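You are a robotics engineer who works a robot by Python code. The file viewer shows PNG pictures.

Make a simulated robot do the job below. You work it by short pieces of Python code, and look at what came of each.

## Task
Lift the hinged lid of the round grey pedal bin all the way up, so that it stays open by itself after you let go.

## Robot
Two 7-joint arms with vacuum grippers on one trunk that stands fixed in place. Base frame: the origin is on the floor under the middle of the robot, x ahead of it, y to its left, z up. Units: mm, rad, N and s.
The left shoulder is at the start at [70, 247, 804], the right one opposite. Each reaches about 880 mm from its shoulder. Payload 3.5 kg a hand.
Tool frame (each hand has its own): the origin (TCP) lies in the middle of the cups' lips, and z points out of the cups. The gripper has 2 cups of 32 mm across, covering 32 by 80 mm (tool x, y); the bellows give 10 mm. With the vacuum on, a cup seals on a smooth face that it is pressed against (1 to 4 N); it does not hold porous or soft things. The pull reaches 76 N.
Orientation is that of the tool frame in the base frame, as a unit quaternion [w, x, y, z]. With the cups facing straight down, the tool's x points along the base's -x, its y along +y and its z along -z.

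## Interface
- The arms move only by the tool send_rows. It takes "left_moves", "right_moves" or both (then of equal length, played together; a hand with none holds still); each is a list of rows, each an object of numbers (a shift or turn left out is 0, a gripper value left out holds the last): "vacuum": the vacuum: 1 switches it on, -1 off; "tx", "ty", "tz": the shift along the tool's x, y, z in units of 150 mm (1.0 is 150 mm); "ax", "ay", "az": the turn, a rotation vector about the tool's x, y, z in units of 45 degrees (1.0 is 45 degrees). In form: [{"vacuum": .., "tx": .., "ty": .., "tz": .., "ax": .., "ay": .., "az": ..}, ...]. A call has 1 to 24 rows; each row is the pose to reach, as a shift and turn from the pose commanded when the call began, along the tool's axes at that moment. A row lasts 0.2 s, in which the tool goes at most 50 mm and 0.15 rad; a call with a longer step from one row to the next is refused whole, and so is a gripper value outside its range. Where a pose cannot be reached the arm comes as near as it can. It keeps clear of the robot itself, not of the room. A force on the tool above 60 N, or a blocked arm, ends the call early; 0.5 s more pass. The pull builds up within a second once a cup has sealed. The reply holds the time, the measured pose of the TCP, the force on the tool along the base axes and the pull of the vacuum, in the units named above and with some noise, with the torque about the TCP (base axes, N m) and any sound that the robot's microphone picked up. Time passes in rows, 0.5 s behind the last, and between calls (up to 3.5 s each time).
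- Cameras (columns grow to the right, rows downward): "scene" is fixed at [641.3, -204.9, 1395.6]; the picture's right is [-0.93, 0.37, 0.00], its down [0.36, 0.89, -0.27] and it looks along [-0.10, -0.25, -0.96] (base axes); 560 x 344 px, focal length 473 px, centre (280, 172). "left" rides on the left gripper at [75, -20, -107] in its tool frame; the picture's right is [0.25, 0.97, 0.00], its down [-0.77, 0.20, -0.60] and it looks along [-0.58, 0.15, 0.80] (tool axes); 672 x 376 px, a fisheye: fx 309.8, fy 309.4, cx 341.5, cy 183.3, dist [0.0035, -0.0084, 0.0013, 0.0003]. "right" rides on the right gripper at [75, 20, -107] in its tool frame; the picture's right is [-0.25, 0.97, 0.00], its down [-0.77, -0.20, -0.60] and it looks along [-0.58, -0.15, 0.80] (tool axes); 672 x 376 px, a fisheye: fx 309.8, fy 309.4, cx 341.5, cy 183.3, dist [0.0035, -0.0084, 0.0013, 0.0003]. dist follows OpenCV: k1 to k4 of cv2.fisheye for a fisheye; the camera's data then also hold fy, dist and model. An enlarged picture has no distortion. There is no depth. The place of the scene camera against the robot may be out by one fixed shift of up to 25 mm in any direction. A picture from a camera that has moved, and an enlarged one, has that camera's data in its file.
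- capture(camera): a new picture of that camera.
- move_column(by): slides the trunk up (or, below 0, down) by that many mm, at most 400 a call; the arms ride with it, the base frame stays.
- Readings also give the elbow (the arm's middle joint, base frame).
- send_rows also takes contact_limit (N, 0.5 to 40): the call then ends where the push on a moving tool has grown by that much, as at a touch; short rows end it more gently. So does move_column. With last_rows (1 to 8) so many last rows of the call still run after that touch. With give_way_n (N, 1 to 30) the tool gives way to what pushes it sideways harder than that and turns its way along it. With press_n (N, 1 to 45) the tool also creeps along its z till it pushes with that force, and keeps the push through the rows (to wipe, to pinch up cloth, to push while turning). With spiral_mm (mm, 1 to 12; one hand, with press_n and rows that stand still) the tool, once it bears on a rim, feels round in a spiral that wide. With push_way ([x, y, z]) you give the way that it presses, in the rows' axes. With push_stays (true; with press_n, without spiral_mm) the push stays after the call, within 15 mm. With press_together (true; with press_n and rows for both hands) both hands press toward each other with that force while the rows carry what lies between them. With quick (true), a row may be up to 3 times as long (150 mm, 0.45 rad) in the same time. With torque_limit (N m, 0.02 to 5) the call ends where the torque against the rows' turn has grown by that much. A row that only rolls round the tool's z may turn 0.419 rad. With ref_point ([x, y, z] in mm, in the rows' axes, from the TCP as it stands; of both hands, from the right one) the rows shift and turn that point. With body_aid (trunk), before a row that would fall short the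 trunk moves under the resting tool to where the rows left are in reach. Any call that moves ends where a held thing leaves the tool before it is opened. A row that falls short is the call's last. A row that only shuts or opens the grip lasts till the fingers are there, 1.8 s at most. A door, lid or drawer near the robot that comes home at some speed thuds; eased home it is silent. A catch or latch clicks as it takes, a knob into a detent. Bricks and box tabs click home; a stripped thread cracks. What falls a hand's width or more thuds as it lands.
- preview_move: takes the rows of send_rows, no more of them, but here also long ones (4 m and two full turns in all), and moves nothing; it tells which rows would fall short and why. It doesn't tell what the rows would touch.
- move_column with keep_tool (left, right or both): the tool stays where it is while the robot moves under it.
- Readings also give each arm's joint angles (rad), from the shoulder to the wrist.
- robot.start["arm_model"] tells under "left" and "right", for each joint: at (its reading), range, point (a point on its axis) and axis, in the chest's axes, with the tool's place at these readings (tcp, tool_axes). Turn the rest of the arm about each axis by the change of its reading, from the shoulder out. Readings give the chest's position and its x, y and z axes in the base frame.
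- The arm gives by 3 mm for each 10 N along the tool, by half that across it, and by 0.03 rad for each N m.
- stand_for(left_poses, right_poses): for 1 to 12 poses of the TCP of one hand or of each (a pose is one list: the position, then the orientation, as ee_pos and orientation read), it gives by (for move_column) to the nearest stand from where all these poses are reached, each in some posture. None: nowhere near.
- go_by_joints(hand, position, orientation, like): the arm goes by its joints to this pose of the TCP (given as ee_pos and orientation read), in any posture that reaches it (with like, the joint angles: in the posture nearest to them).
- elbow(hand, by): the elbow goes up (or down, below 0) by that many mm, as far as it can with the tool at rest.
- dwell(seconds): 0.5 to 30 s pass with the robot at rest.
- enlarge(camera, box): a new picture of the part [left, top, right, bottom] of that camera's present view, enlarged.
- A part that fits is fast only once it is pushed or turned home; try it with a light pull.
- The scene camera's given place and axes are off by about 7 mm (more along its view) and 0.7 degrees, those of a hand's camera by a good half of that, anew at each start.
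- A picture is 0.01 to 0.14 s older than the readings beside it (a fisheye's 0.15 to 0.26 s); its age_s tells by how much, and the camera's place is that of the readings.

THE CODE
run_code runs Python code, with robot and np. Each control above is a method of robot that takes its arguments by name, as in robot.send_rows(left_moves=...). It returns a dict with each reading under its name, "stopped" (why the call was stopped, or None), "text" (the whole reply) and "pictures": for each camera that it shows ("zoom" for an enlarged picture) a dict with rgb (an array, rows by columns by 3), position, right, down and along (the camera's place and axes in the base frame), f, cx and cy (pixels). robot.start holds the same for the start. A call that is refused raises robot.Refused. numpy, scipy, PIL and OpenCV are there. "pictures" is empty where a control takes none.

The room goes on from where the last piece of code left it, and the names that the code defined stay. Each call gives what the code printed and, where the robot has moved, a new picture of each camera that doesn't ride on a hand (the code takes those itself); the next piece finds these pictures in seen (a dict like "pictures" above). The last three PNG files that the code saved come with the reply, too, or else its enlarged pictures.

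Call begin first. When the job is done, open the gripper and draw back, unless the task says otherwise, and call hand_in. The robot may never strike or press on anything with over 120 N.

Request:
begin()

```text
The code runs in /workdir/runs/start0.
time: 0.0
left_ee_pos: [556.6, 41.2, 801.1]
left_orientation: [0.0, 0.001, 1.0, 0.0]
left_contact_force: [-0.1, 0.1, 0.5]
left_moment: [0.01, 0.0, 0.01]
left_pull: 0.1
left_joint angles: [2.58, -0.119, 0.569, 1.41, 0.511, -1.143, 0.075]
left_elbow: [278.2, 189.1, 1089.4]
right_ee_pos: [411.2, -457.6, 843.9]
right_orientation: [0.001, 0.0, 1.0, 0.0]
right_contact_force: [0.2, 0.1, 0.6]
right_moment: [-0.02, 0.0, 0.02]
right_pull: 0.0
right_joint angles: [2.96, 0.023, -0.651, 1.861, -0.209, -1.114, -0.457]
right_elbow: [157.6, -271.2, 1152.1]
trunk travel left (down, up): [-300.0, 540.0]
chest position: [-0.1, 0.8, 805.2]
chest axes: [[1.0, 0.0, -0.0001], [0.0, 1.0, 0.0001], [0.0001, -0.0001, 1.0]]
at 0 s; pictures: scene
```

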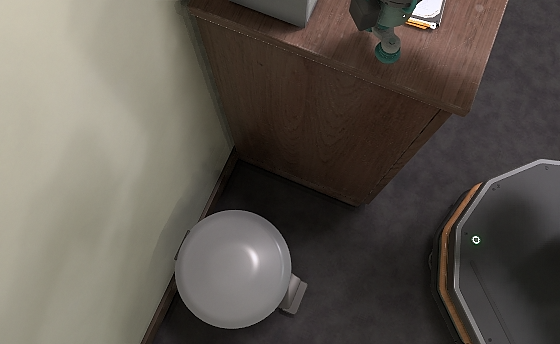

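```python
from PIL import Image
import json
print(robot.start.keys())
print(robot.start['arm_model'])
def save(p,name):
    Image.fromarray(np.asarray(p['rgb']).astype(np.uint8)).save(name)
def info(p): return {k:(np.round(v,4).tolist() if not isinstance(v,str) else v) for k,v in p.items() if k!='rgb'}
P0={}
for c in ['scene','left','right']:
    r=robot.capture(camera=c)
    for k,p in r['pictures'].items():
        print(k,info(p)); P0[k]=p
        if k!='scene': save(p,k+'.png')
z=robot.enlarge(camera='scene',box=[150,190,330,344])
save(z['pictures']['zoom'],'z.png'); print(info(z['pictures']['zoom']))
```

```text
dict_keys(['stopped', 'text', 'time', 'left_ee_pos', 'left_orientation', 'left_contact_force', 'left_moment', 'left_pull', 'left_joint angles', 'left_elbow', 'right_ee_pos', 'right_orientation', 'right_contact_force', 'right_moment', 'right_pull', 'right_joint angles', 'right_elbow', 'trunk travel left (down, up)', 'chest position', 'chest axes', 'pictures', 'arm_model'])
{'left': {'at': [2.57925, -0.11851, 0.56915, 1.41058, 0.51068, -1.14232, 0.0754], 'range': [[-1.15192, 2.96706], [-0.40143, 2.56563], [-2.56563, 2.56563], [0.03491, 2.51327], [-1.46608, 1.46608], [-2.00713, 2.00713], [-3.00197, 3.00197]], 'point': [[69.9, 174.3, 0.1], [69.9, 246.8, 0.1], [126.6, 234.2, 90.1], [280.1, 188.0, 284.6], [486.1, 46.9, 220.1], [556.6, 41.6, 187.8], [556.6, 41.6, 132.8]], 'axis': [[0.0, -1.0, 0.0001], [-0.8461, 0.0001, 0.533], [-0.5293, 0.1181, -0.8402], [0.509, 0.8365, -0.203], [0.4142, -0.0312, 0.9096], [-0.0753, -0.9972, 0.0001], [-0.0001, 0.0001, 1.0]], 'slides': [False, False, False, False, False, False, False], 'tcp': [556.6, 41.6, -2.2], 'tool_axes': [[-1.0, 0.0, -0.0001], [0.0, 1.0, -0.0001], [0.0001, -0.0001, -1.0]]}, 'right': {'at': [2.96008, 0.02286, -0.65031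, 1.86052, -0.20926, -1.11387, -0.45675], 'range': [[-1.15192, 2.96706], [-0.40143, 2.56563], [-2.56563, 2.56563], [0.03491, 2.51327], [-1.46608, 1.46608], [-2.00713, 2.00713], [-3.00197, 3.00197]], 'point': [[69.9, -174.1, 0.1], [69.9, -246.6, 0.1], [89.2, -249.0, 105.5], [158.6, -273.5, 346.5], [349.2, -426.4, 263.9], [411.8, -457.2, 229.7], [411.8, -457.2, 174.7]], 'axis': [[0.0, -1.0, 0.0001], [0.9836, 0.0, -0.1804], [0.1804, -0.0227, 0.9833], [0.5988, 0.7957, -0.0915], [-0.3958, 0.1946, -0.8975], [-0.4411, -0.8974, -0.0001], [0.0002, 0.0, -1.0]], 'slides': [False, False, False, False, False, False, False], 'tcp': [411.8, -457.2, 39.7], 'tool_axes': [[-1.0, 0.0002, -0.0002], [0.0002, 1.0, 0.0], [0.0002, 0.0, -1.0]]}}
scene {'position': [641.3, -204.9, 1395.6], 'right': [-0.9273, 0.3743, 0.0], 'down': [0.3609, 0.8941, -0.2653], 'along': [-0.0993, -0.2461, -0.9642], 'f': 472.6, 'cx': 280.0, 'cy': 172.0, 'age_s': 0.112}
left {'position': [482.6, 21.5, 909.1], 'right': [-0.2525, 0.9676, -0.0006], 'down': [0.7711, 0.2016, 0.6039], 'along': [0.5845, 0.1521, -0.797], 'f': 309.8, 'cx': 341.5, 'cy': 183.3, 'fy': 309.4, 'dist': [0.0035, -0.0084, 0.0013, 0.0003], 'model': 'fisheye', 'age_s': 0.239}
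right {'position': [338.4, -438.5, 950.3], 'right': [0.2529, 0.9675, -0.0008], 'down': [0.7711, -0.201, 0.6042], 'along': [0.5844, -0.1534, -0.7969], 'f': 309.8, 'cx': 341.5, 'cy': 183.3, 'fy': 309.4, 'dist': [0.0035, -0.0084, 0.0013, 0.0003], 'model': 'fisheye', 'age_s': 0.244}
{'position': [641.3, -204.9, 1395.6], 'right': [-0.9273, 0.3743, 0.0], 'down': [0.3609, 0.8941, -0.2653], 'along': [-0.0993, -0.2461, -0.9642], 'f': 1055.6, 'cx': 369.4, 'cy': -40.2, 'age_s': 0.112}
at 0 s; pictures: left.png, right.png, z.png
```

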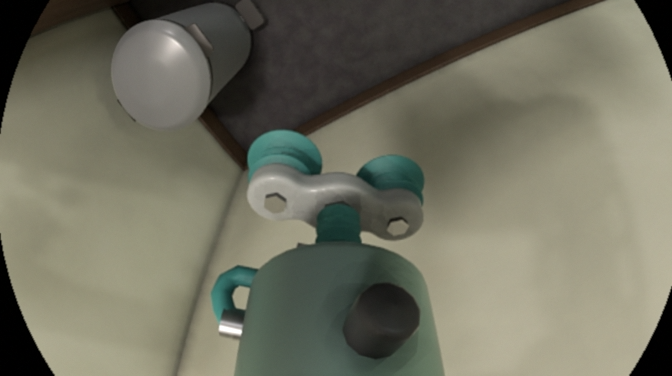

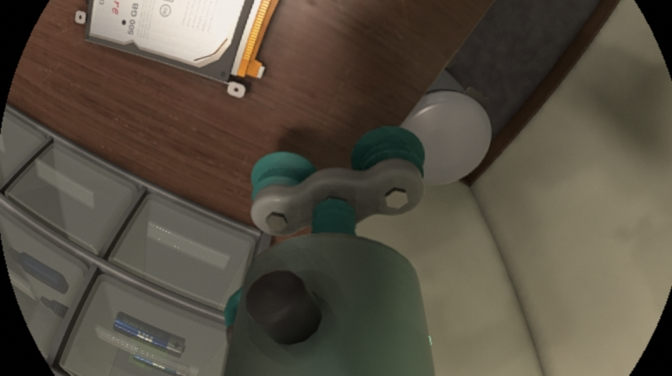

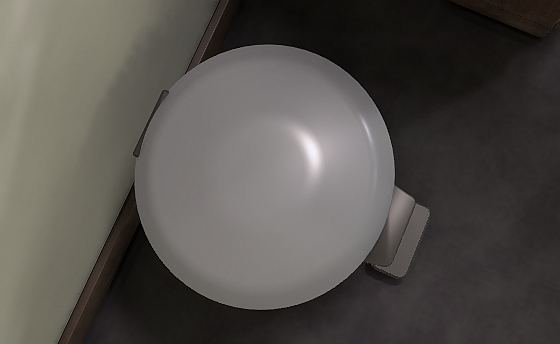

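```python
import cv2
def ray(p,u,v):
    R=np.array([p['right'],p['down'],p['along']]).T
    if p.get('model')=='fisheye':
        K=np.array([[p['f'],0,p['cx']],[0,p['fy'],p['cy']],[0,0,1.]])
        x=(u-p['cx'])/p['f']; y=(v-p['cy'])/p['fy']
        td=np.hypot(x,y); th=td; k=p['dist']
        for _ in range(20):
            th=td/(1+k[0]*th**2+k[1]*th**4+k[2]*th**6+k[3]*th**8)
        d=np.array([np.sin(th)*x/max(td,1e-9),np.sin(th)*y/max(td,1e-9),np.cos(th)])
    else:
        d=np.array([(u-p['cx'])/p['f'],(v-p['cy'])/p.get('fy',p['f']),1.])
    d=R@d
    return np.array(p['position'],float),d/np.linalg.norm(d)
def proj(p,X):
    R=np.array([p['right'],p['down'],p['along']])
    d=(np.atleast_2d(X)-np.array(p['position']))@R.T
    if p.get('model')=='fisheye':
        r=np.hypot(d[:,0],d[:,1]); th=np.arctan2(r,d[:,2]); k=p['dist']
        td=th*(1+k[0]*th**2+k[1]*th**4+k[2]*th**6+k[3]*th**8)
        return np.stack([p['cx']+p['f']*td*d[:,0]/r,p['cy']+p['fy']*td*d[:,1]/r],1)
    return np.stack([p['cx']+p['f']*d[:,0]/d[:,2],p['cy']+p.get('fy',p['f'])*d[:,1]/d[:,2]],1)
def tri(rs):
    A=np.zeros((3,3));b=np.zeros(3)
    for o,d in rs:
        M=np.eye(3)-np.outer(d,d);A+=M;b+=M@o
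    X=np.linalg.solve(A,b)
    return X,[np.linalg.norm(np.cross(X-o,d)) for o,d in rs]
def atz(r,z):
    o,d=r;return o+d*(z-o[2])/d[2]
print(tri([ray(P0['scene'],233,269),ray(P0['left'],162,73),ray(P0['right'],446,137)]))
for nm,c,uv in [('wallbase',"scene",(235,152)),('wallbase','scene',(145,340)),('cab','scene',(362,205)),('corner','left',(247,170)),('wb','left',(570,8)),('wb','left',(400,85)),('wb','left',(205,120)),('corner','right',(470,182)),('wb','right',(605,10))]:
    print(nm,c,atz(ray(P0[c],*uv),0).round())
zl=robot.enlarge(camera='left',box=[90,0,290,140])['pictures']['zoom'];save(zl,'zl.png');print(info(zl))
zr=robot.enlarge(camera='right',box=[370,50,530,200])['pictures']['zoom'];save(zr,'zr.png');print(info(zr))
zs=robot.enlarge(camera='scene',box=[160,200,320,335])['pictures']['zoom'];save(zs,'zs.png');print(info(zs))
```

```text
(array([ 708.88281856, -297.81144644,  355.47697979]), [np.float64(8.994171505384955), np.float64(3.38673792970087), np.float64(6.280255614517684)])
wallbase scene [ 603. -673.    0.]
wallbase scene [1029. -251.    0.]
cab scene [ 308. -374.    0.]
corner left [1178. -157.   -0.]
wb left [259. 739.   0.]
wb left [736. 273.   0.]
wb left [1004. -326.    0.]
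corner right [1161. -114.    0.]
wb right [506. 517.  -0.]
{'position': [482.6, 21.5, 909.1], 'right': [-0.2525, 0.9676, -0.0006], 'down': [0.7711, 0.2016, 0.6039], 'along': [0.5845, 0.1521, -0.797], 'f': 603.8, 'cx': 773.8, 'cy': 661.1, 'age_s': 0.239}
{'position': [338.4, -438.5, 950.3], 'right': [0.2529, 0.9675, -0.0008], 'down': [0.7711, -0.201, 0.6042], 'along': [0.5844, -0.1534, -0.7969], 'f': 1016.3, 'cx': -94.2, 'cy': 575.8, 'age_s': 0.244}
{'position': [641.3, -204.9, 1395.6], 'right': [-0.9273, 0.3743, 0.0], 'down': [0.3609, 0.8941, -0.2653], 'along': [-0.0993, -0.2461, -0.9642], 'f': 1204.2, 'cx': 381.9, 'cy': -71.3, 'age_s': 0.112}
at 0 s; pictures: zl.png, zr.png, zs.png
```

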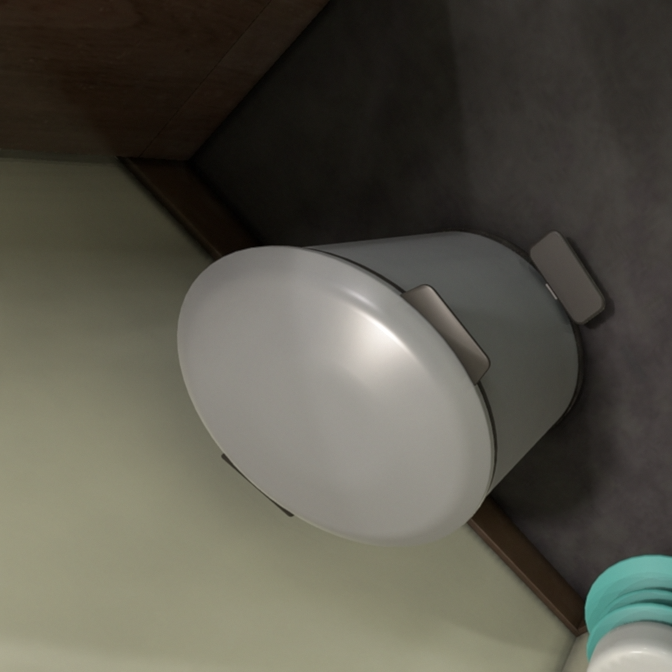

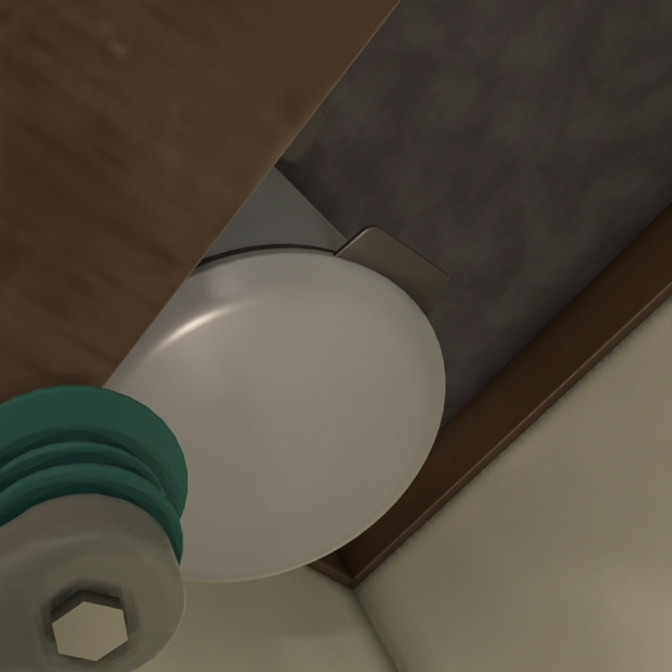

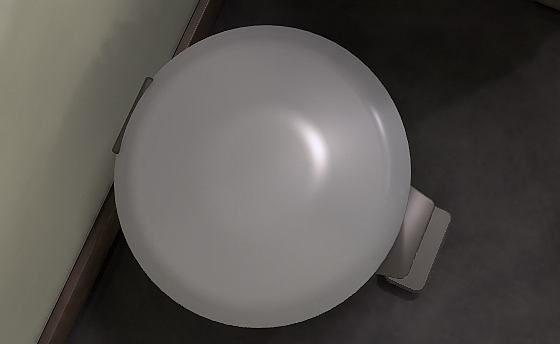

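```python
for nm,a,b,c in [('tab out A',(429,283),(371,225),(437,203)),('tab out B',(492,362),(452,275),(405,280)),('tab in A',(403,294),(335,256),(411,186)),('tab in B',(477,384),(431,320),(377,273))]:
    X,e=tri([ray(zl,*a),ray(zr,*b),ray(zs,*c)]);print(nm,X.round(),np.round(e,1), tri([ray(zl,*a),ray(zr,*b)])[0].round())
for nm,a,c in [('hingeA',(222,456),(149,77)),('hingeB',(292,516),(114,152)),('pedA',(555,230),(452,213)),('pedB',(609,305),(418,294))]:
    X,e=tri([ray(zl,*a),ray(zs,*c)]);print(nm,X.round(),np.round(e,1))
# hard disk corner tab
print(tri([ray(P0['scene'],433,25),ray(P0['right'],236,89)]))
for z in (700,740,780):
    print(z,[atz(ray(P0['scene'],*uv),z).round() for uv in [(468,112),(190,8),(505,5)]], atz(ray(P0['right'],495,0),z).round(),atz(ray(P0['right'],405,120),z).round())
z=robot.enlarge(camera='scene',box=[280,0,560,172])['pictures']['zoom'];save(z,'z.png')
```

```text
tab out A [ 590. -228.  364.] [8.3 2.3 8.9] [ 597. -226.  355.]
tab out B [ 636. -181.  363.] [7.4 1.3 6.5] [ 641. -179.  356.]
tab in A [ 604. -248.  363.] [7.6 1.8 8.1] [ 610. -247.  355.]
tab in B [ 656. -193.  368.] [7.5 2.4 8. ] [ 664. -191.  359.]
hingeA [ 776. -415.  368.] [7.4 7.4]
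hingeB [ 823. -367.  368.] [6.5 6.5]
pedA [ 561. -217.   70.] [8.8 8.8]
pedB [ 624. -154.   55.] [7. 7.]
(array([ 349.46824857, -447.09753089,  897.96628547]), [np.float64(13.390738172088819), np.float64(13.390738172089227)])
700 [array([ 257., -362.,  700.]), array([ 603., -706.,  700.]), array([ 107., -512.,  700.])] [ 372. -318.  700.] [ 467. -413.  700.]
740 [array([ 279., -353.,  740.]), array([ 605., -677.,  740.]), array([ 138., -494.,  740.])] [ 366. -337.  740.] [ 447. -417.  740.]
780 [array([ 301., -344.,  780.]), array([ 607., -648.,  780.]), array([ 169., -476.,  780.])] [ 361. -356.  780.] [ 426. -421.  780.]
at 0 s; pictures: z.png
```

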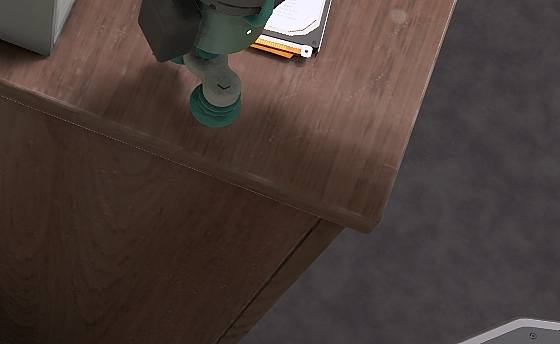

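```python
from scipy.spatial.transform import Rotation as Rot, Slerp
def q2R(q): return Rot.from_quat([q[1],q[2],q[3],q[0]]).as_matrix()
def R2q(R):
    q=Rot.from_matrix(R).as_quat(); return [float(q[3]),float(q[0]),float(q[1]),float(q[2])]
S=dict(robot.start)
def upd(r):
    for k,v in r.items():
        if k not in('pictures',): S[k]=v
    return r
def pose(h): return np.array(S[h+'_ee_pos'],float),q2R(S[h+'_orientation'])
def row(p0,R0,p,R):
    t=R0.T@(np.array(p)-p0)/150; a=Rot.from_matrix(R0.T@R).as_rotvec()/(np.pi/4)
    return dict(tx=float(t[0]),ty=float(t[1]),tz=float(t[2]),ax=float(a[0]),ay=float(a[1]),az=float(a[2]))
def interp(p0,R0,p,R,step=30,astep=0.1):
    rv=Rot.from_matrix(R0.T@R).as_rotvec()
    n=int(max(1,np.ceil(np.linalg.norm(np.array(p)-p0)/step),np.ceil(np.linalg.norm(rv)/astep)))
    return [(p0+(np.array(p)-p0)*i/n,R0@Rot.from_rotvec(rv*i/n).as_matrix()) for i in range(1,n+1)]
def show(h):
    print(h,'t',S['time'],'pos',S[h+'_ee_pos'],'z',pose(h)[1][:,2].round(3),'F',S[h+'_contact_force'],'M',S[h+'_moment'],'pull',S[h+'_pull'],'elb',S[h+'_elbow'],'q',S[h+'_joint angles'],'chest',S['chest position'],'stop',S['stopped'])
def play(h,poses,**kw):
    for i in range(0,len(poses),24):
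        p0,R0=pose(h)
        r=upd(robot.send_rows(**{h+'_moves':[row(p0,R0,p,R) for p,R in poses[i:i+24]]},**kw))
        if r['stopped']: print(r['text']);break
    show(h);return r
def move(h,p,R=None,step=30,astep=0.1,**kw):
    p0,R0=pose(h)
    if R is None:R=R0
    return play(h,interp(p0,R0,p,R,step,astep),**kw)
def prev(h,poses):
    p0,R0=pose(h)
    r=robot.preview_move(**{h+'_moves':[row(p0,R0,p,R) for p,R in poses]});print(r['text']);return r
def cap(c,name=None):
    p=robot.capture(camera=c)['pictures'][c]
    if name: save(p,name)
    return p
def zoomat(c,X,half,name,p=None):
    p=p or cap(c); u,v=proj(p,X)[0]; H,W=p['rgb'].shape[:2]
    b=[int(max(0,u-half)),int(max(0,v-half)),int(min(W,u+half)),int(min(H,v+half))]
    z=robot.enlarge(camera=c,box=b)['pictures']['zoom'];save(z,name);return z
Rdown=np.diag([-1.,1,-1])
def Rz(d): return Rot.from_euler('z',d,degrees=True).as_matrix()
prev('left',[([600,-40,560],Rz(10)@Rdown)])
r=move('left',[600,-40,560],Rz(10)@Rdown)
print(r['text'])
L1=cap('left','L1.png')
```

```text
every row is in reach
left t 2.3 pos [599.7, -40.8, 559.8] z [-0.006  0.003 -1.   ] F [0.3, 0.1, -0.5] M [0.0, 0.01, -0.02] pull 0.1 elb [378.6, 118.0, 930.9] q [2.042, -0.33, 0.538, 1.152, 0.513, -0.829, 0.316] chest [-0.2, 0.8, 805.2] stop None
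time: 2.3
left_ee_pos: [599.7, -40.8, 559.8]
left_orientation: [-0.003, -0.087, 0.996, 0.002]
left_contact_force: [0.3, 0.1, -0.5]
left_moment: [0.0, 0.01, -0.02]
left_pull: 0.1
left_joint angles: [2.042, -0.33, 0.538, 1.152, 0.513, -0.829, 0.316]
left_elbow: [378.6, 118.0, 930.9]
right_ee_pos: [411.2, -457.7, 843.9]
right_orientation: [0.001, 0.0, 1.0, 0.0]
right_contact_force: [0.2, -0.2, 0.6]
right_moment: [0.02, 0.02, 0.01]
right_pull: 0.1
right_joint angles: [2.96, 0.023, -0.651, 1.861, -0.209, -1.114, -0.457]
right_elbow: [157.6, -271.2, 1152.1]
left joints allow a turn about the tool's z of: [0.524, -3.316]
trunk travel left (down, up): [-300.0, 540.0]
chest position: [-0.2, 0.8, 805.2]
chest axes: [[1.0, 0.0, 0.0001], [0.0, 1.0, 0.0001], [-0.0001, -0.0001, 1.0]]
at 2 s; pictures: scene, L1.png
```

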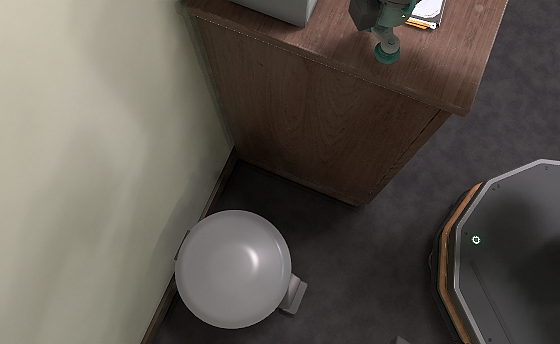

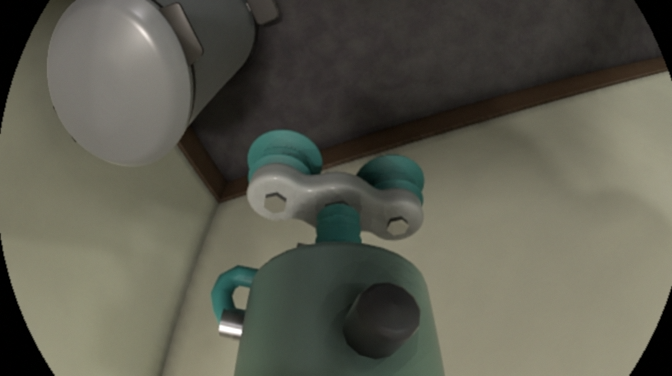

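```python
L1z=zoomat('left',[630,-215,357],45,'L1z.png',L1);print(info(L1z))
move('left',[560,150,720],Rdown)
move('right',[411,-457,900],Rdown)
move('right',[400,-250,900],Rdown)
R1=cap('right','R1.png')
move('right',[520,-220,700],Rdown)
R2=cap('right','R2.png')
```

```text
{'position': [531.0, -74.0, 666.7], 'right': [-0.4186, 0.9081, 0.0066], 'down': [0.7261, 0.3303, 0.603], 'along': [0.5454, 0.2572, -0.7977], 'f': 1282.3, 'cx': 1216.7, 'cy': 1118.4, 'age_s': 0.243}
left t 4.6 pos [558.7, 150.5, 720.7] z [ 0.002 -0.008 -1.   ] F [-0.6, 1.2, -0.4] M [-0.02, 0.0, -0.01] pull 0.1 elb [296.7, 254.2, 1084.1] q [2.538, 0.059, 0.421, 1.663, 0.44, -0.878, -0.024] chest [0.0, 0.8, 805.1] stop None
right t 5.5 pos [411.9, -456.9, 900.2] z [ 0.002  0.    -1.   ] F [0.0, -0.5, 0.1] M [0.0, 0.01, -0.01] pull 0.0 elb [159.4, -259.5, 1153.1] q [2.964, -0.023, -0.75, 1.728, -0.473, -1.265, -0.286] chest [-0.2, 0.8, 805.2] stop None
right t 6.9 pos [403.5, -317.9, 899.2] z [ 0.002  0.    -1.   ] F [0.3, -0.5, 0.1] M [-0.01, 0.02, 0.01] pull 0.0 elb [155.9, -152.6, 1138.8] q [2.962, -0.326, -0.775, 1.871, -1.075, -1.162, 0.278] chest [-0.1, 0.7, 805.1] stop None
right t 7.5 pos [403.6, -317.8, 899.4] z [ 0.002  0.    -1.   ] F [0.5, -1.0, -1.2] M [-0.02, -0.04, 0.05] pull 0.0 elb [154.8, -155.4, 1142.2] q [2.962, -0.325, -0.773, 1.871, -1.075, -1.162, 0.278] chest [-0.1, 0.9, 805.1] stop None
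at 7 s; pictures: scene, L1z.png, R1.png, R2.png
```

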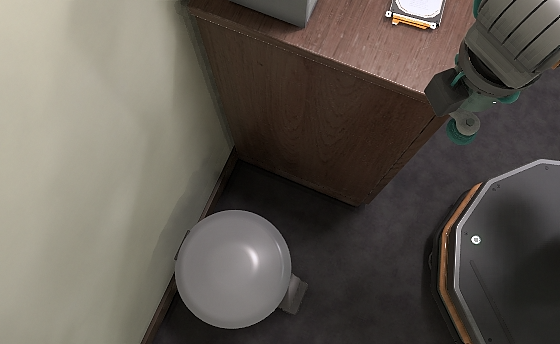

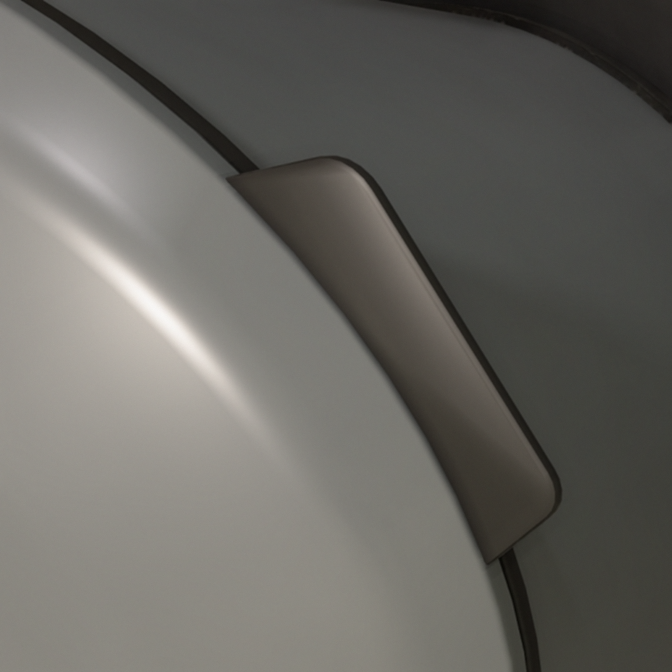

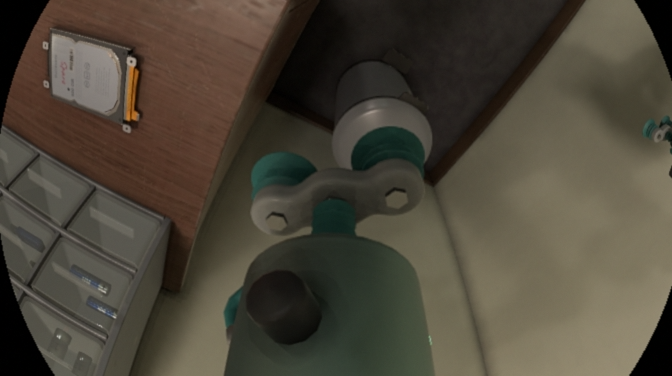

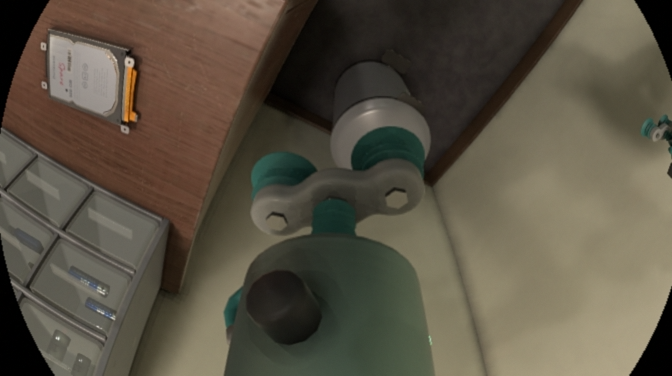

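```python
prev('right',interp(*pose('right'),[520,-220,700],Rdown))
prev('right',interp(*pose('right'),[520,-220,900],Rdown))
print(tri([ray(P0['right'],236,89),ray(R1,127,128)]), tri([ray(P0['right'],81,16),ray(R1,46,84)]))
print(tri([ray(P0['right'],273,233),ray(R1,172,221)]))
for z in (760,780,800):
    print(z,[atz(ray(R1,*uv),z).round() for uv in [(285,5),(240,100),(200,215),(182,288)]])
print('tab')
for nm,a,b,c,d in [('tab out A',(429,283),(371,225),(437,203),(356,150)),('tab out B',(492,362),(452,275),(405,280),(570,503)),('tab in A',(403,294),(335,256),(411,186),(227,178)),('tab in B',(477,384),(431,320),(377,273),(488,564))]:
    X,e=tri([ray(zl,*a),ray(zr,*b),ray(L1z,*d)]);print(nm,X.round(),np.round(e,1))
```

```text
right hand would fall short: row 1, 2, 3, 4, 5, 6, 7, 8, 9 (row 1: the arm would meet the robot's body; short by 28.0 mm and 0.0 rad; another posture of the arm reaches the last pose; with body_aid the robot looks for a place from which the rows are in reach)
every row is in reach
(array([ 375.40160086, -506.79547193,  796.58425728]), [np.float64(0.06306525715664958), np.float64(0.06306525715653818)]) (array([ 292.51532664, -583.81374511,  798.60208683]), [np.float64(0.8781178869063971), np.float64(0.8781178869066194)])
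(array([ 491.79666545, -533.53294631,  788.1867295 ]), [np.float64(0.9891363261844079), np.float64(0.9891363261844401)])
760 [array([ 334., -343.,  760.]), array([ 399., -408.,  760.]), array([ 514., -519.,  760.]), array([ 652., -652.,  760.])]
780 [array([ 334., -340.,  780.]), array([ 394., -399.,  780.]), array([ 499., -501.,  780.]), array([ 626., -623.,  780.])]
800 [array([ 334., -336.,  800.]), array([ 388., -390.,  800.]), array([ 484., -483.,  800.]), array([ 600., -594.,  800.])]
tab
tab out A [ 599. -226.  353.] [2.1 2.3 2.3]
tab out B [ 644. -178.  354.] [2.4 4.6 4. ]
tab in A [ 612. -246.  354.] [1.3 2.7 3.1]
tab in B [ 665. -191.  359.] [0.9 1.6 2.1]
at 7 s; pictures: scene
```

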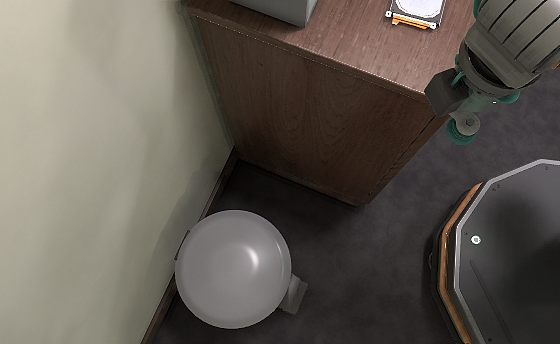

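```python
from scipy.optimize import least_squares
AM=robot.start['arm_model']
def fk(h,q,cz=None):
    m=AM[h]; c=np.array(S['chest position'],float)
    if cz is not None:c[2]=cz
    R=np.eye(3);t=np.zeros(3);pts=[]
    for i in range(7):
        p=np.array(m['point'][i]);a=np.array(m['axis'][i]);a=a/np.linalg.norm(a)
        pts.append(R@p+t+c)
        Ri=Rot.from_rotvec(a*(q[i]-m['at'][i])).as_matrix()
        t=R@(p-Ri@p)+t;R=R@Ri
    return R@np.array(m['tcp'])+t+c,R@np.array(m['tool_axes']).T,np.array(pts)
print(fk('right',S['right_joint angles'])[0],pose('right')[0],fk('right',S['right_joint angles'])[2].round())
A=np.array([1,-1,0])/2**.5;Hh=np.array([1,1,0])/2**.5;Z=np.array([0,0,1.])
def Rtool(pitch,camup=False,yaw=0):
    p=np.radians(pitch) # down positive
    z=A*np.cos(p)-Z*np.sin(p); up=A*np.sin(p)+Z*np.cos(p)
    x=up if camup else -up
    return Rz(yaw)@np.array([x,np.cross(z,x),z]).T
def cabd(P):
    P=np.atleast_2d(P)
    d=np.stack([(P[:,0]+P[:,1]-0)/2**.5,(630-(P[:,0]-P[:,1]))/2**.5,P[:,2]-795],1)
    return np.where((d>0).any(1),np.linalg.norm(np.maximum(d,0),axis=1),d.max(1))
def clear(h,q,cz=None):
    p,R,pts=fk(h,q,cz);ch=list(pts[1:])+[p]
    return min(cabd(np.linspace(ch[i],ch[i+1],12)).min() for i in range(len(ch)-1))
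def ik(h,p,R,q0,cz=None,w=0.0):
    lo,hi=np.array(AM[h]['range']).T
    def f(q):
        pp,RR,_=fk(h,q,cz);return np.r_[(pp-p)/100,Rot.from_matrix(R.T@RR).as_rotvec()*3,w*(q-q0)]
    s=least_squares(f,np.clip(q0,lo+.03,hi-.03),bounds=(lo+.02,hi-.02),max_nfev=60)
    return s.x,np.linalg.norm(s.fun[:6])
rng=np.random.default_rng(0)
lo,hi=np.array(AM['right']['range']).T
tab=np.array([621,-202,355.])
for cz in (805,655):
  for camup in (False,True):
    for nm,p,R in [('hook',tab+A*15-Z*20,Rtool(10,camup)),('end',np.array([805,-388,560.]),Rtool(0,camup))]:
        sols=[]
        for k in range(14):
            q,e=ik('right',p,R,rng.uniform(lo,hi),cz)
            if e<0.01: sols.append(q)
        print(cz,camup,nm,len(sols))
        for q in sorted(sols,key=lambda q:q[2])[::2]:print('   ',q.round(2),fk('right',q,cz)[2][3].round(),round(clear('right',q,cz)))
```

```text
[ 403.18416557 -315.44370831  900.68358624] [ 403.6 -317.8  899.4] [[  70. -173.  805.]
 [  70. -246.  805.]
 [  88. -211.  905.]
 [ 153. -152. 1141.]
 [ 334. -335. 1121.]
 [ 403. -315. 1091.]
 [ 403. -315. 1036.]]
805 False hook 8
    [ 0.98 -0.38  0.05  0.43  1.34  0.43  0.84] [ 327. -111.  594.] 173
    [ 0.93  0.15  1.06  0.93 -0.61  1.65 -1.33] [ 347. -274.  579.] 44
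    [ 0.79  0.06  1.18  0.68 -1.13  1.47 -1.86] [ 315. -238.  544.] 77
    [ 0.98  0.13  1.26  0.94  0.59  1.65 -0.32] [ 362. -264.  598.] 53
805 False end 9
    [ 1.41 -0.19 -0.39  0.62  0.96  0.15  0.84] [ 413. -190.  719.] 109
    [ 1.4   0.38  1.1   0.88  0.28  1.3  -0.75] [ 404. -353.  734.] -7
    [ 1.39  0.39  1.12  0.89  0.2   1.3  -0.84] [ 402. -357.  730.] -11
    [ 1.32  0.43  1.2   0.9  -0.13  1.31 -1.17] [ 394. -367.  711.] -14
    [ 1.19  0.4   1.39  0.82 -0.58  1.22 -1.67] [ 384. -358.  673.] -11
805 True hook 8
    [ 1.   -0.32  0.36  0.42  1.34  0.71 -2.43] [ 336. -123.  599.] 163
    [ 0.94  0.16  1.07  0.96 -0.51  1.66  1.91] [ 350. -277.  583.] 40
    [ 0.97  0.18  1.13  1.01 -0.11  1.67  2.24] [ 356. -283.  593.] 35
    [ 0.68 -0.03  1.48  0.52 -1.29  1.18  1.03] [ 290. -204.  525.] 113
805 True end 11
    [ 0.91 -0.3  -2.42  0.87 -0.37 -0.33 -0.65] [ 357. -159.  609.] 140
    [ 1.39 -0.22 -0.53  0.65  0.92  0.06 -2.2 ] [ 411. -181.  715.] 116
    [1.47 0.22 0.85 0.74 0.76 1.12 2.97] [ 420. -301.  750.] 29
    [1.46 0.27 0.93 0.78 0.67 1.18 2.84] [ 417. -316.  748.] 19
    [ 1.33  0.42  1.19  0.9  -0.09  1.31  2.01] [ 395. -366.  714.] -14
    [ 1.06  0.32  1.68  0.69 -0.86  1.02  1.07] [ 376. -329.  637.] 1
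655 False hook 8
    [ 1.28  0.34  1.02  1.5  -0.56  1.94 -1.38] [ 396. -338.  539.] 0
    [ 1.16  0.4   1.34  1.53  0.1   1.92 -0.97] [ 379. -358.  512.] -14
    [ 1.15  0.4   1.36  1.53  0.14  1.92 -0.95] [ 378. -358.  510.] -14
    [ 0.99  0.36  1.74  1.45  0.86  1.98 -0.5 ] [ 361. -343.  470.] -6
655 False end 8
    [ 1.83 -0.26 -0.35  1.06  0.86  0.18  0.85] [ 413. -163.  715.] 127
    [ 1.71  0.41  1.1   1.05  0.88  1.23 -0.37] [ 407. -362.  690.] -11
    [ 1.61  0.53  1.3   1.14  0.49  1.36 -0.86] [ 394. -399.  660.] -30
    [ 1.52  0.57  1.38  1.18  0.03  1.4  -1.32] [ 386. -414.  633.] -43
655 True hook 4
    [ 1.32  0.27  0.86  1.45 -0.88  1.98  1.56] [ 404. -318.  548.] 13
    [ 1.28  0.33  1.    1.49 -0.58  1.94  1.75] [ 397. -337.  540.] 0
655 True end 11
    [ 1.02 -0.37 -2.53  1.14 -0.53 -0.06 -0.81] [ 373. -133.  500.] 154
    [ 1.87  0.01  0.24  0.98  1.06  0.58 -2.71] [ 420. -240.  730.] 72
    [ 1.86  0.08  0.39  0.97  1.08  0.69 -2.82] [ 420. -261.  729.] 58
    [ 1.83  0.17  0.61  0.97  1.09  0.86 -2.98] [ 419. -290.  723.] 37
    [1.71 0.41 1.11 1.05 0.87 1.24 2.76] [ 407. -363.  689.] -12
    [ 1.47  0.58  1.41  1.18 -0.19  1.39  1.61] [ 384. -415.  620.] -44
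at 7 s; pictures: none, as the robot has not moved
```

```python
hinge=np.array([803,-388,355.])
def lidpt(th,r,off=0):
    t=np.radians(th);return hinge+r*(-A*np.cos(t)+Z*np.sin(t))+off*(A*np.sin(t)+Z*np.cos(t))
def tcp_for(th,r,pitch,off=0,yaw=0):
    R=Rtool(pitch,False,yaw);return lidpt(th,r,off)+16*R[:,0],R
def marg(q): return np.minimum(q-lo,hi-q).min()
def best(p,R,cz,q0):
    def f(q):
        pp,RR,pts=fk('right',q,cz)
        m=np.minimum(q-lo,hi-q)
        return np.r_[(pp-p)/3,Rot.from_matrix(R.T@RR).as_rotvec()*100,np.maximum(0,0.4-m)*3,max(0,130-clear('right',q,cz))/50]
    s=least_squares(f,np.clip(q0,lo+.03,hi-.03),bounds=(lo+.01,hi-.01),max_nfev=40)
    return s.x,np.linalg.norm(s.fun[:6])
import time;t0=time.time()
for cz in (705,805,880):
  for pitch in (10,25,40):
    q=np.array([1.0,-0.2,0.1,0.7,1.0,0.3,0.8]);print(cz,pitch)
    for th,r in [(0,247),(45,215),(100,200)]:
        q,e=best(*tcp_for(th,r,pitch),cz,q)
        print('   ',th,q.round(2),'e',round(e,1),'m',round(marg(q),2),'c',round(clear('right',q,cz)),fk('right',q,cz)[2][3].round())
print(time.time()-t0)
```

```text
705 10
    0 [ 1.43 -0.39  0.18  1.14  1.46  0.4   1.16] e 2.9 m 0.01 c 161 [ 391. -104.  630.]
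    45 [ 1.85 -0.25  0.21  1.4   1.3   0.4   1.  ] e 0.0 m 0.15 c 133 [ 409. -149.  769.]
    100 [ 1.69 -0.19 -0.41  0.87  0.7   0.04  0.8 ] e 0.0 m 0.21 c 109 [ 424. -191.  720.]
705 25
    0 [ 1.61 -0.29  0.36  1.35  1.32  0.38  1.07] e 0.0 m 0.11 c 141 [ 410. -133.  689.]
    45 [ 2.   -0.17  0.29  1.5   1.09  0.27  0.84] e 0.0 m 0.24 c 116 [ 402. -178.  823.]
    100 [ 1.81 -0.19 -0.46  0.95  0.42 -0.17  0.81] e 0.0 m 0.21 c 109 [ 420. -191.  762.]
705 40
    0 [ 1.75 -0.17  0.44  1.47  1.11  0.28  0.92] e 0.0 m 0.23 c 117 [ 419. -172.  740.]
    45 [ 2.12 -0.15  0.21  1.53  0.8   0.02  0.75] e 0.0 m 0.25 c 115 [ 386. -186.  863.]
    100 [ 1.82 -0.2  -0.73  0.88 -0.07 -0.43  1.04] e 0.0 m 0.2 c 106 [ 419. -196.  771.]
805 10
    0 [ 1.01 -0.05  1.15  0.67  1.23  1.47  0.33] e 0.1 m 0.24 c 104 [ 364. -199.  606.]
    45 [1.22 0.26 1.5  1.06 1.46 1.61 0.19] e 0.2 m 0.01 c 20 [ 401. -308.  682.]
    100 [ 1.38 -0.07 -0.16  0.41  0.82  0.12  0.55] e 0.1 m 0.33 c 84 [ 415. -227.  708.]
805 25
    0 [ 1.26 -0.19  0.56  0.92  1.33  0.67  0.79] e 0.0 m 0.14 c 125 [ 393. -163.  675.]
    45 [ 1.73 -0.16  0.28  1.3   1.12  0.36  0.85] e 0.0 m 0.24 c 117 [ 421. -179.  833.]
    100 [ 1.55 -0.2  -0.64  0.77  0.38 -0.21  1.  ] e 0.0 m 0.21 c 107 [ 423. -194.  772.]
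805 40
    0 [ 1.46 -0.16  0.45  1.17  1.09  0.39  0.81] e 0.0 m 0.24 c 115 [ 415. -176.  739.]
    45 [ 1.87 -0.1   0.27  1.39  0.88  0.16  0.74] e 0.0 m 0.3 c 118 [ 418. -200.  880.]
    100 [ 1.58 -0.19 -0.93  0.74 -0.15 -0.38  1.28] e 0.0 m 0.21 c 103 [ 425. -201.  790.]
880 10
    0 [ 0.84 -0.09  1.06  0.43  0.42  1.38 -0.33] e 0.0 m 0.31 c 122 [ 323. -186.  633.]
    45 [ 1.31 -0.18  0.34  0.79  1.3   0.66  0.77] e 0.0 m 0.17 c 120 [ 401. -172.  762.]
    100 [ 1.13  0.12  1.33  0.16  0.01  0.83 -1.07] e 1.1 m 0.12 c 56 [ 390. -259.  720.]
880 25
    0 [ 1.   -0.11  0.91  0.56  1.01  1.01  0.24] e 0.0 m 0.29 c 119 [ 355. -181.  673.]
    45 [ 1.51 -0.13  0.33  1.07  1.13  0.46  0.76] e 0.0 m 0.27 c 121 [ 420. -188.  831.]
    100 [ 1.25  0.09  1.15  0.12  0.51  0.56 -0.68] e 0.1 m 0.08 c 64 [ 406. -249.  755.]
880 40
    0 [ 1.21 -0.14  0.56  0.82  1.03  0.5   0.57] e 0.0 m 0.26 c 115 [ 389. -181.  730.]
    45 [ 1.65 -0.05  0.37  1.2   0.94  0.28  0.65] e 0.0 m 0.35 c 125 [ 427. -217.  880.]
    100 [ 1.4  -0.1  -0.86  0.49 -0.02 -0.45  1.25] e 0.1 m 0.31 c 86 [ 419. -235.  800.]
5.25050163269043
at 7 s; pictures: none, as the robot has not moved
```

```python
def play(h,poses,**kw):
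    for i in range(0,len(poses),24):
        p0,R0=pose(h)
        r=upd(robot.send_rows(**{h+'_moves':[row(p0,R0,p,R) for p,R in poses[i:i+24]]},**kw))
        short=np.linalg.norm(pose(h)[0]-poses[i:i+24][-1][0])>6
        if r['stopped'] or short:
            print('!!',r['text'].split('\ntime')[0][:400], '| off by',(pose(h)[0]-poses[i:i+24][-1][0]).round(1));r['bad']=True;break
    show(h)
    if h=='right':print('   cabinet clearance of axis',round(clear('right',S['right_joint angles'])))
    return r
r=move('right',[530,-220,900],Rdown)
if not r.get('bad'):
    R2=cap('right','R2.png')
    prev('right',interp(*pose('right'),[600,-170,720],Rtool(65)))
    r=move('right',[600,-170,720],Rtool(65))
    R3=cap('right','R3.png')
```

```text
right t 9.2 pos [530.7, -219.7, 898.7] z [-0.004  0.    -1.   ] F [-1.6, -0.1, 0.0] M [0.02, -0.04, -0.01] pull 0.0 elb [227.3, -202.5, 1125.7] q [2.768, -0.155, -0.321, 1.426, -0.998, -1.271, 0.726] chest [-0.4, 0.9, 805.1] stop None
   cabinet clearance of axis 221
every row is in reach
right t 12.8 pos [599.2, -166.8, 721.4] z [ 0.303 -0.296 -0.906] F [0.0, -0.7, 0.5] M [-0.01, -0.01, -0.01] pull 0.0 elb [296.1, -200.3, 1078.3] q [2.534, -0.089, 0.445, 1.679, 0.702, -0.557, 0.707] chest [-1.4, -0.2, 803.2] stop None
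   cabinet clearance of axis 209
at 13 s; pictures: scene, R2.png, R3.png
```

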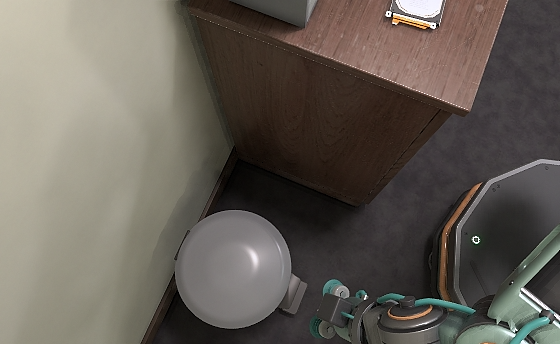

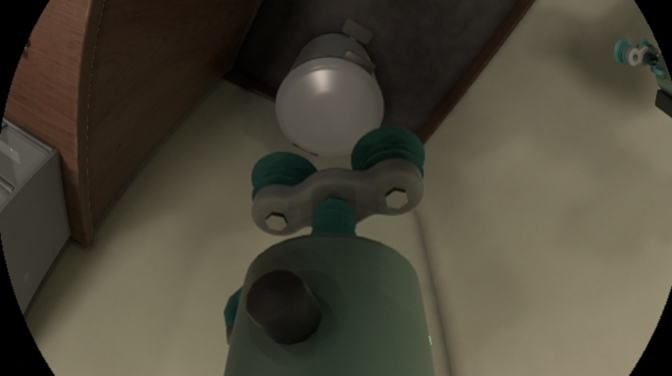

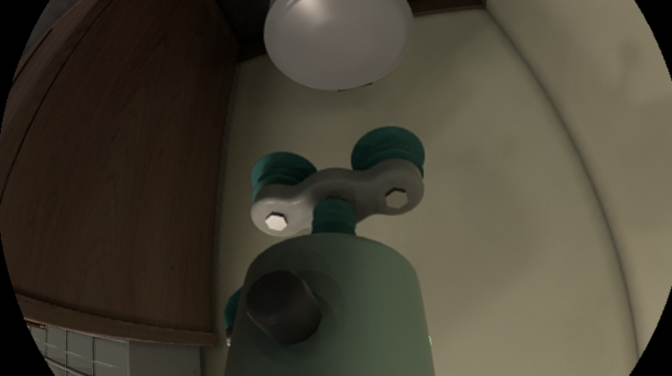

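```python
r=move('right',[570,-150,540],Rtool(65))
R4=cap('right','R4.png')
R4z=zoomat('right',tab,45,'R4z.png',R4)
if not r.get('bad'):
    prev('right',interp(*pose('right'),[570,-150,420],Rtool(45)))
    r=move('right',[570,-150,420],Rtool(45))
    R5=cap('right','R5.png')
```

```text
right t 14.6 pos [568.1, -149.8, 539.7] z [ 0.296 -0.304 -0.905] F [-0.1, 0.5, 0.7] M [0.0, 0.03, -0.01] pull 0.1 elb [368.2, -177.5, 986.8] q [2.204, -0.162, 0.433, 1.773, 0.667, -0.192, 0.934] chest [-1.4, -0.1, 803.2] stop None
   cabinet clearance of axis 177
every row is in reach
right t 16.0 pos [569.7, -149.5, 422.3] z [ 0.501 -0.494 -0.71 ] F [-0.3, 0.6, 0.1] M [0.04, -0.02, 0.0] pull 0.0 elb [409.2, -138.8, 835.2] q [1.758, -0.269, 0.497, 1.559, 1.122, 0.213, 1.056] chest [0.1, -0.1, 800.9] stop None
   cabinet clearance of axis 142
at 16 s; pictures: scene, R4.png, R4z.png, R5.png
```

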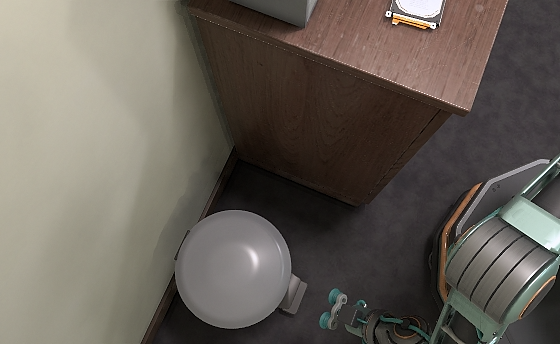

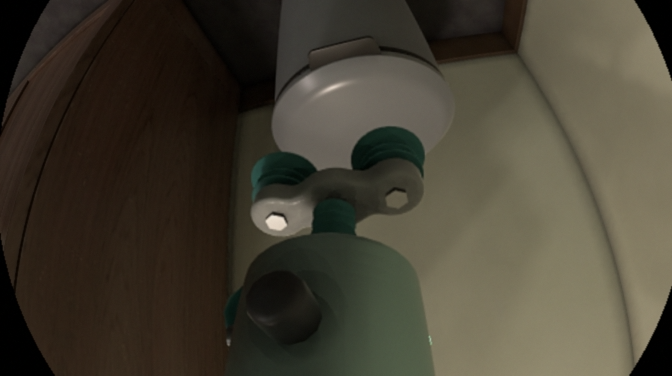

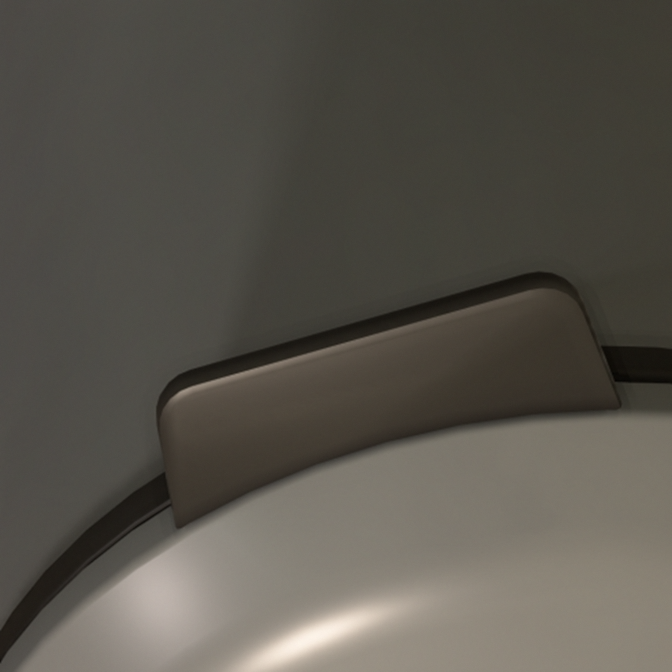

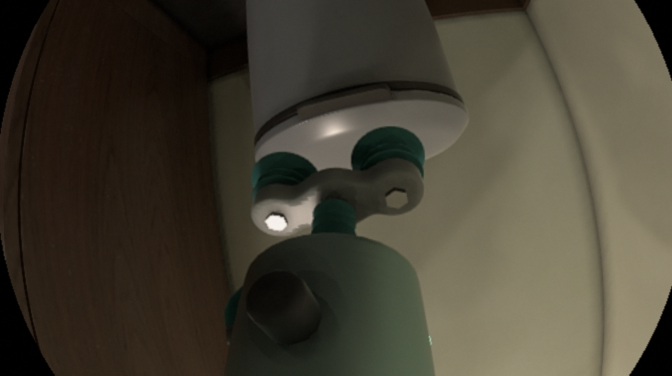

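```python
R5z=zoomat('right',tab,60,'R5z.png',R5)
prev('right',interp(*pose('right'),[580,-160,325],Rtool(30)))
r=move('right',[580,-160,325],Rtool(30),step=20,astep=.06)
robot.dwell(seconds=0.5)
R6=cap('right','R6.png')
R6z=zoomat('right',tab,80,'R6z.png',R6)
```

```text
every row is in reach
right t 17.4 pos [580.7, -160.8, 323.7] z [ 0.607 -0.619 -0.498] F [0.3, -0.5, -0.6] M [0.02, 0.02, -0.01] pull 0.0 elb [377.1, -100.9, 686.8] q [1.299, -0.394, 0.286, 1.037, 1.278, 0.34, 1.052] chest [0.6, 0.4, 803.3] stop None
   cabinet clearance of axis 165
at 18 s; pictures: scene, R5z.png, R6.png, R6z.png
```

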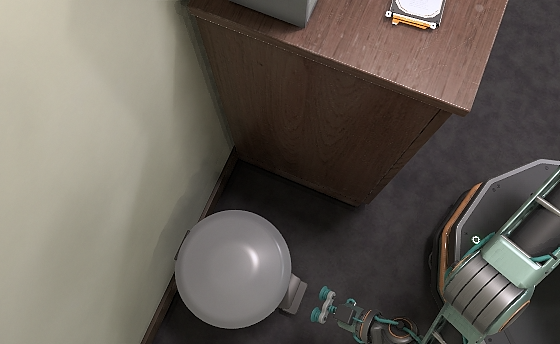

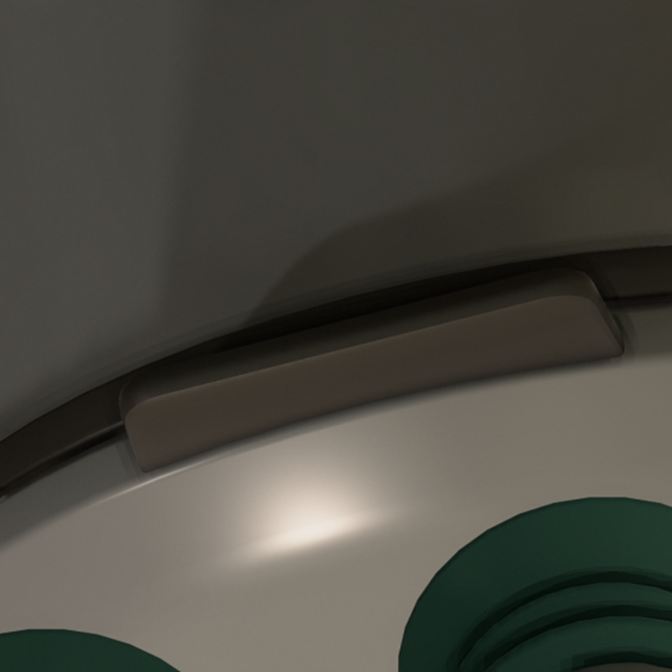

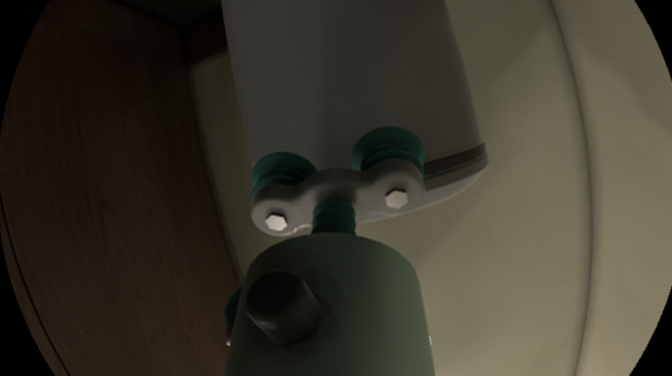

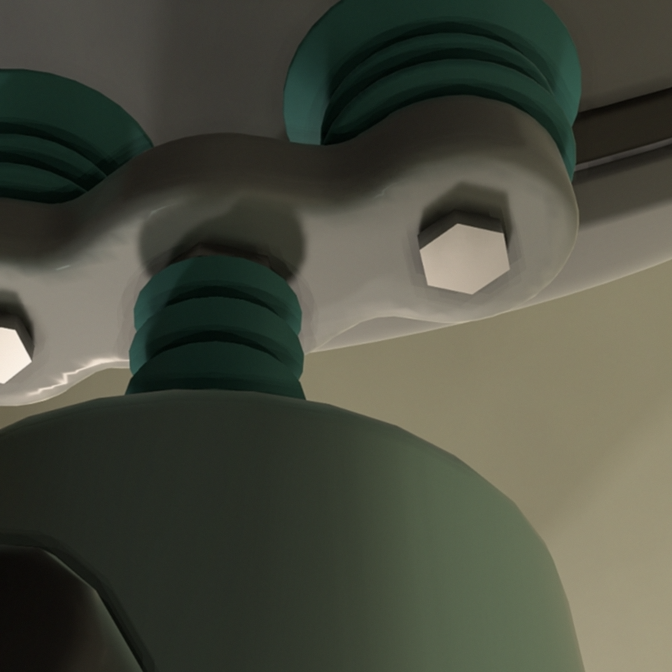

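```python
T={}
for nm,a,b,d,e4,e5 in [('outA',(429,283),(371,225),(356,150),(160,400),(125,407)),('outB',(492,362),(452,275),(570,503),(568,280),(597,290)),('inA',(403,294),(335,256),(227,178),(178,528),(145,473)),('inB',(477,384),(431,320),(488,564),(622,407),(625,354))]:
    X,e=tri([ray(zr,*b),ray(R4z,*e4),ray(R5z,*e5)]);X2,e2=tri([ray(zl,*a),ray(L1z,*d),ray(zr,*b),ray(R4z,*e4),ray(R5z,*e5)])
    T[nm]=X2;print(nm,X.round(1),np.round(e,1),X2.round(1),np.round(e2,1))
print('outer mid',(T['outA']+T['outB'])/2,'dir',np.degrees(np.arctan2(*(T['outB']-T['outA'])[[1,0]])),np.degrees(np.arctan2(*(T['inB']-T['inA'])[[1,0]])))
print('hingeA',tri([ray(zl,222,456),ray(R3,337,90),ray(R2,292,145)]),'hingeB',tri([ray(zl,292,516),ray(R3,372,83),ray(R2,318,155)]))
# left camera side view search
CL=dict(pos=np.array([75,-20,-107.]),right=np.array([.25,.97,0]),down=np.array([-.77,.2,-.6]),along=np.array([-.58,.15,.8]))
def camat(p,R): 
    d=dict(P0['left']);d.update(position=p+R@CL['pos'],right=R@CL['right'],down=R@CL['down'],along=R@CL['along']);return d
def vis(uv):
    u,v=uv.T
    return (u>25)&(u<650)&(v>15)&(v<360)&~((u>195)&(u<460)&(v>115))
tg=np.array([tab,tab-Z*40,lidpt(45,260),lidpt(95,260),hinge])
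res=[];lo_l,hi_l=np.array(AM['left']['range']).T
for k in range(9000):
    q=np.array([rng.uniform(1,2.2),rng.uniform(-.3,.4),rng.uniform(-.5,1),rng.uniform(.5,1.6),rng.uniform(-1.1,1.1),rng.uniform(-1.2,1.2),rng.uniform(-2.5,2.5)])
    p,R,pts=fk('left',q);c=camat(p,R)
    allp=np.vstack([pts[3:],p,c['position']])
    if ((allp[:,0]+allp[:,1]).max()>860) or ((allp-tab)@Hh).min()<190 or allp[:,2].min()<300: continue
    if not vis(proj(c,tg)).all():continue
    d=c['position']-tab;res.append((d@Hh/np.linalg.norm(d),q,p,R,c['position']))
res.sort(key=lambda x:-x[0])
for x in res[:8]:print(round(x[0],2),x[1].round(2),x[2].round(),x[3][:,2].round(2),x[4].round())
```

```text
outA [ 598.5 -223.8  352. ] [2.  1.9 1.6] [ 599.1 -225.   352.1] [2.9 1.5 2.4 2.6 0.9]
outB [ 643.1 -175.5  353.1] [3.6 1.5 2.4] [ 644.8 -177.2  353.3] [3.6 3.3 4.8 2.3 1.8]
inA [ 612.1 -244.4  352.4] [2.1 1.8 1.7] [ 612.9 -245.9  352.7] [2.5 2.8 2.8 2.8 0.8]
inB [ 665.1 -189.   354.3] [0.4 1.1 1. ] [ 666.  -190.5  354.8] [2.6 2.7 1.4 2.7 0.8]
outer mid [ 621.954989   -201.07879921  352.70680219] dir 46.34366291145017 46.15159804825122
hingeA (array([ 784.12617462, -409.97029903,  361.41883234]), [np.float64(4.986733910829836), np.float64(5.976688880587941), np.float64(2.7672776018675567)]) hingeB (array([ 822.05046936, -353.49102574,  374.98860355]), [np.float64(3.3882957717821487), np.float64(5.957700404344678), np.float64(4.7658048223233225)])
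0.62 [ 1.72  0.12  0.18  1.17 -0.9   0.5   2.06] [765.  70. 584.] [ 0.76 -0.65 -0.08] [693. 139. 669.]
0.41 [ 1.94  0.39  0.74  1.32 -0.64  0.1   1.31] [764.  44. 815.] [ 0.64 -0.76  0.09] [663. 106. 874.]
0.36 [ 1.8   0.25  0.75  1.08 -0.96 -0.11  1.25] [729. -24. 822.] [ 0.36 -0.9   0.24] [641.  69. 856.]
at 18 s; pictures: none, as the robot has not moved
```

```python
for p,R in [([720,70,500],Rz(-30)@Rot.from_euler('y',-25,degrees=True).as_matrix()@Rdown),([740,60,480],Rz(-35)@Rot.from_euler('y',-35,degrees=True).as_matrix()@Rdown)]:
    c=camat(np.array(p),R);print(R[:,2].round(2),c['position'].round(),proj(c,tg).round().tolist())
    prev('left',interp(*pose('left'),p,R))
pL,RL=[720,70,500],Rz(-30)@Rot.from_euler('y',-25,degrees=True).as_matrix()@Rdown
move('left',pL,RL)
robot.dwell(seconds=.5)
L2=cap('left','L2.png')
L2z=zoomat('left',tab-A*15,60,'L2z.png',L2)
```

```text
[ 0.37 -0.21 -0.91] [612. 109. 565.] [[76.0, 24.0], [97.0, 3.0], [7.0, 208.0], [55.0, 294.0], [104.0, 144.0]]
every row is in reach
[ 0.47 -0.33 -0.82] [628. 114. 525.] [[64.0, 17.0], [86.0, -10.0], [19.0, 212.0], [80.0, 279.0], [119.0, 124.0]]
every row is in reach
left t 20.3 pos [720.0, 72.9, 500.6] z [ 0.367 -0.208 -0.907] F [0.2, 0.3, -0.2] M [-0.02, -0.02, 0.0] pull 0.2 elb [417.3, 207.8, 892.3] q [1.901, -0.084, 0.312, 1.171, 0.113, -0.326, -0.457] chest [0.6, 0.3, 803.2] stop None
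at 21 s; pictures: scene, L2.png, L2z.png
```

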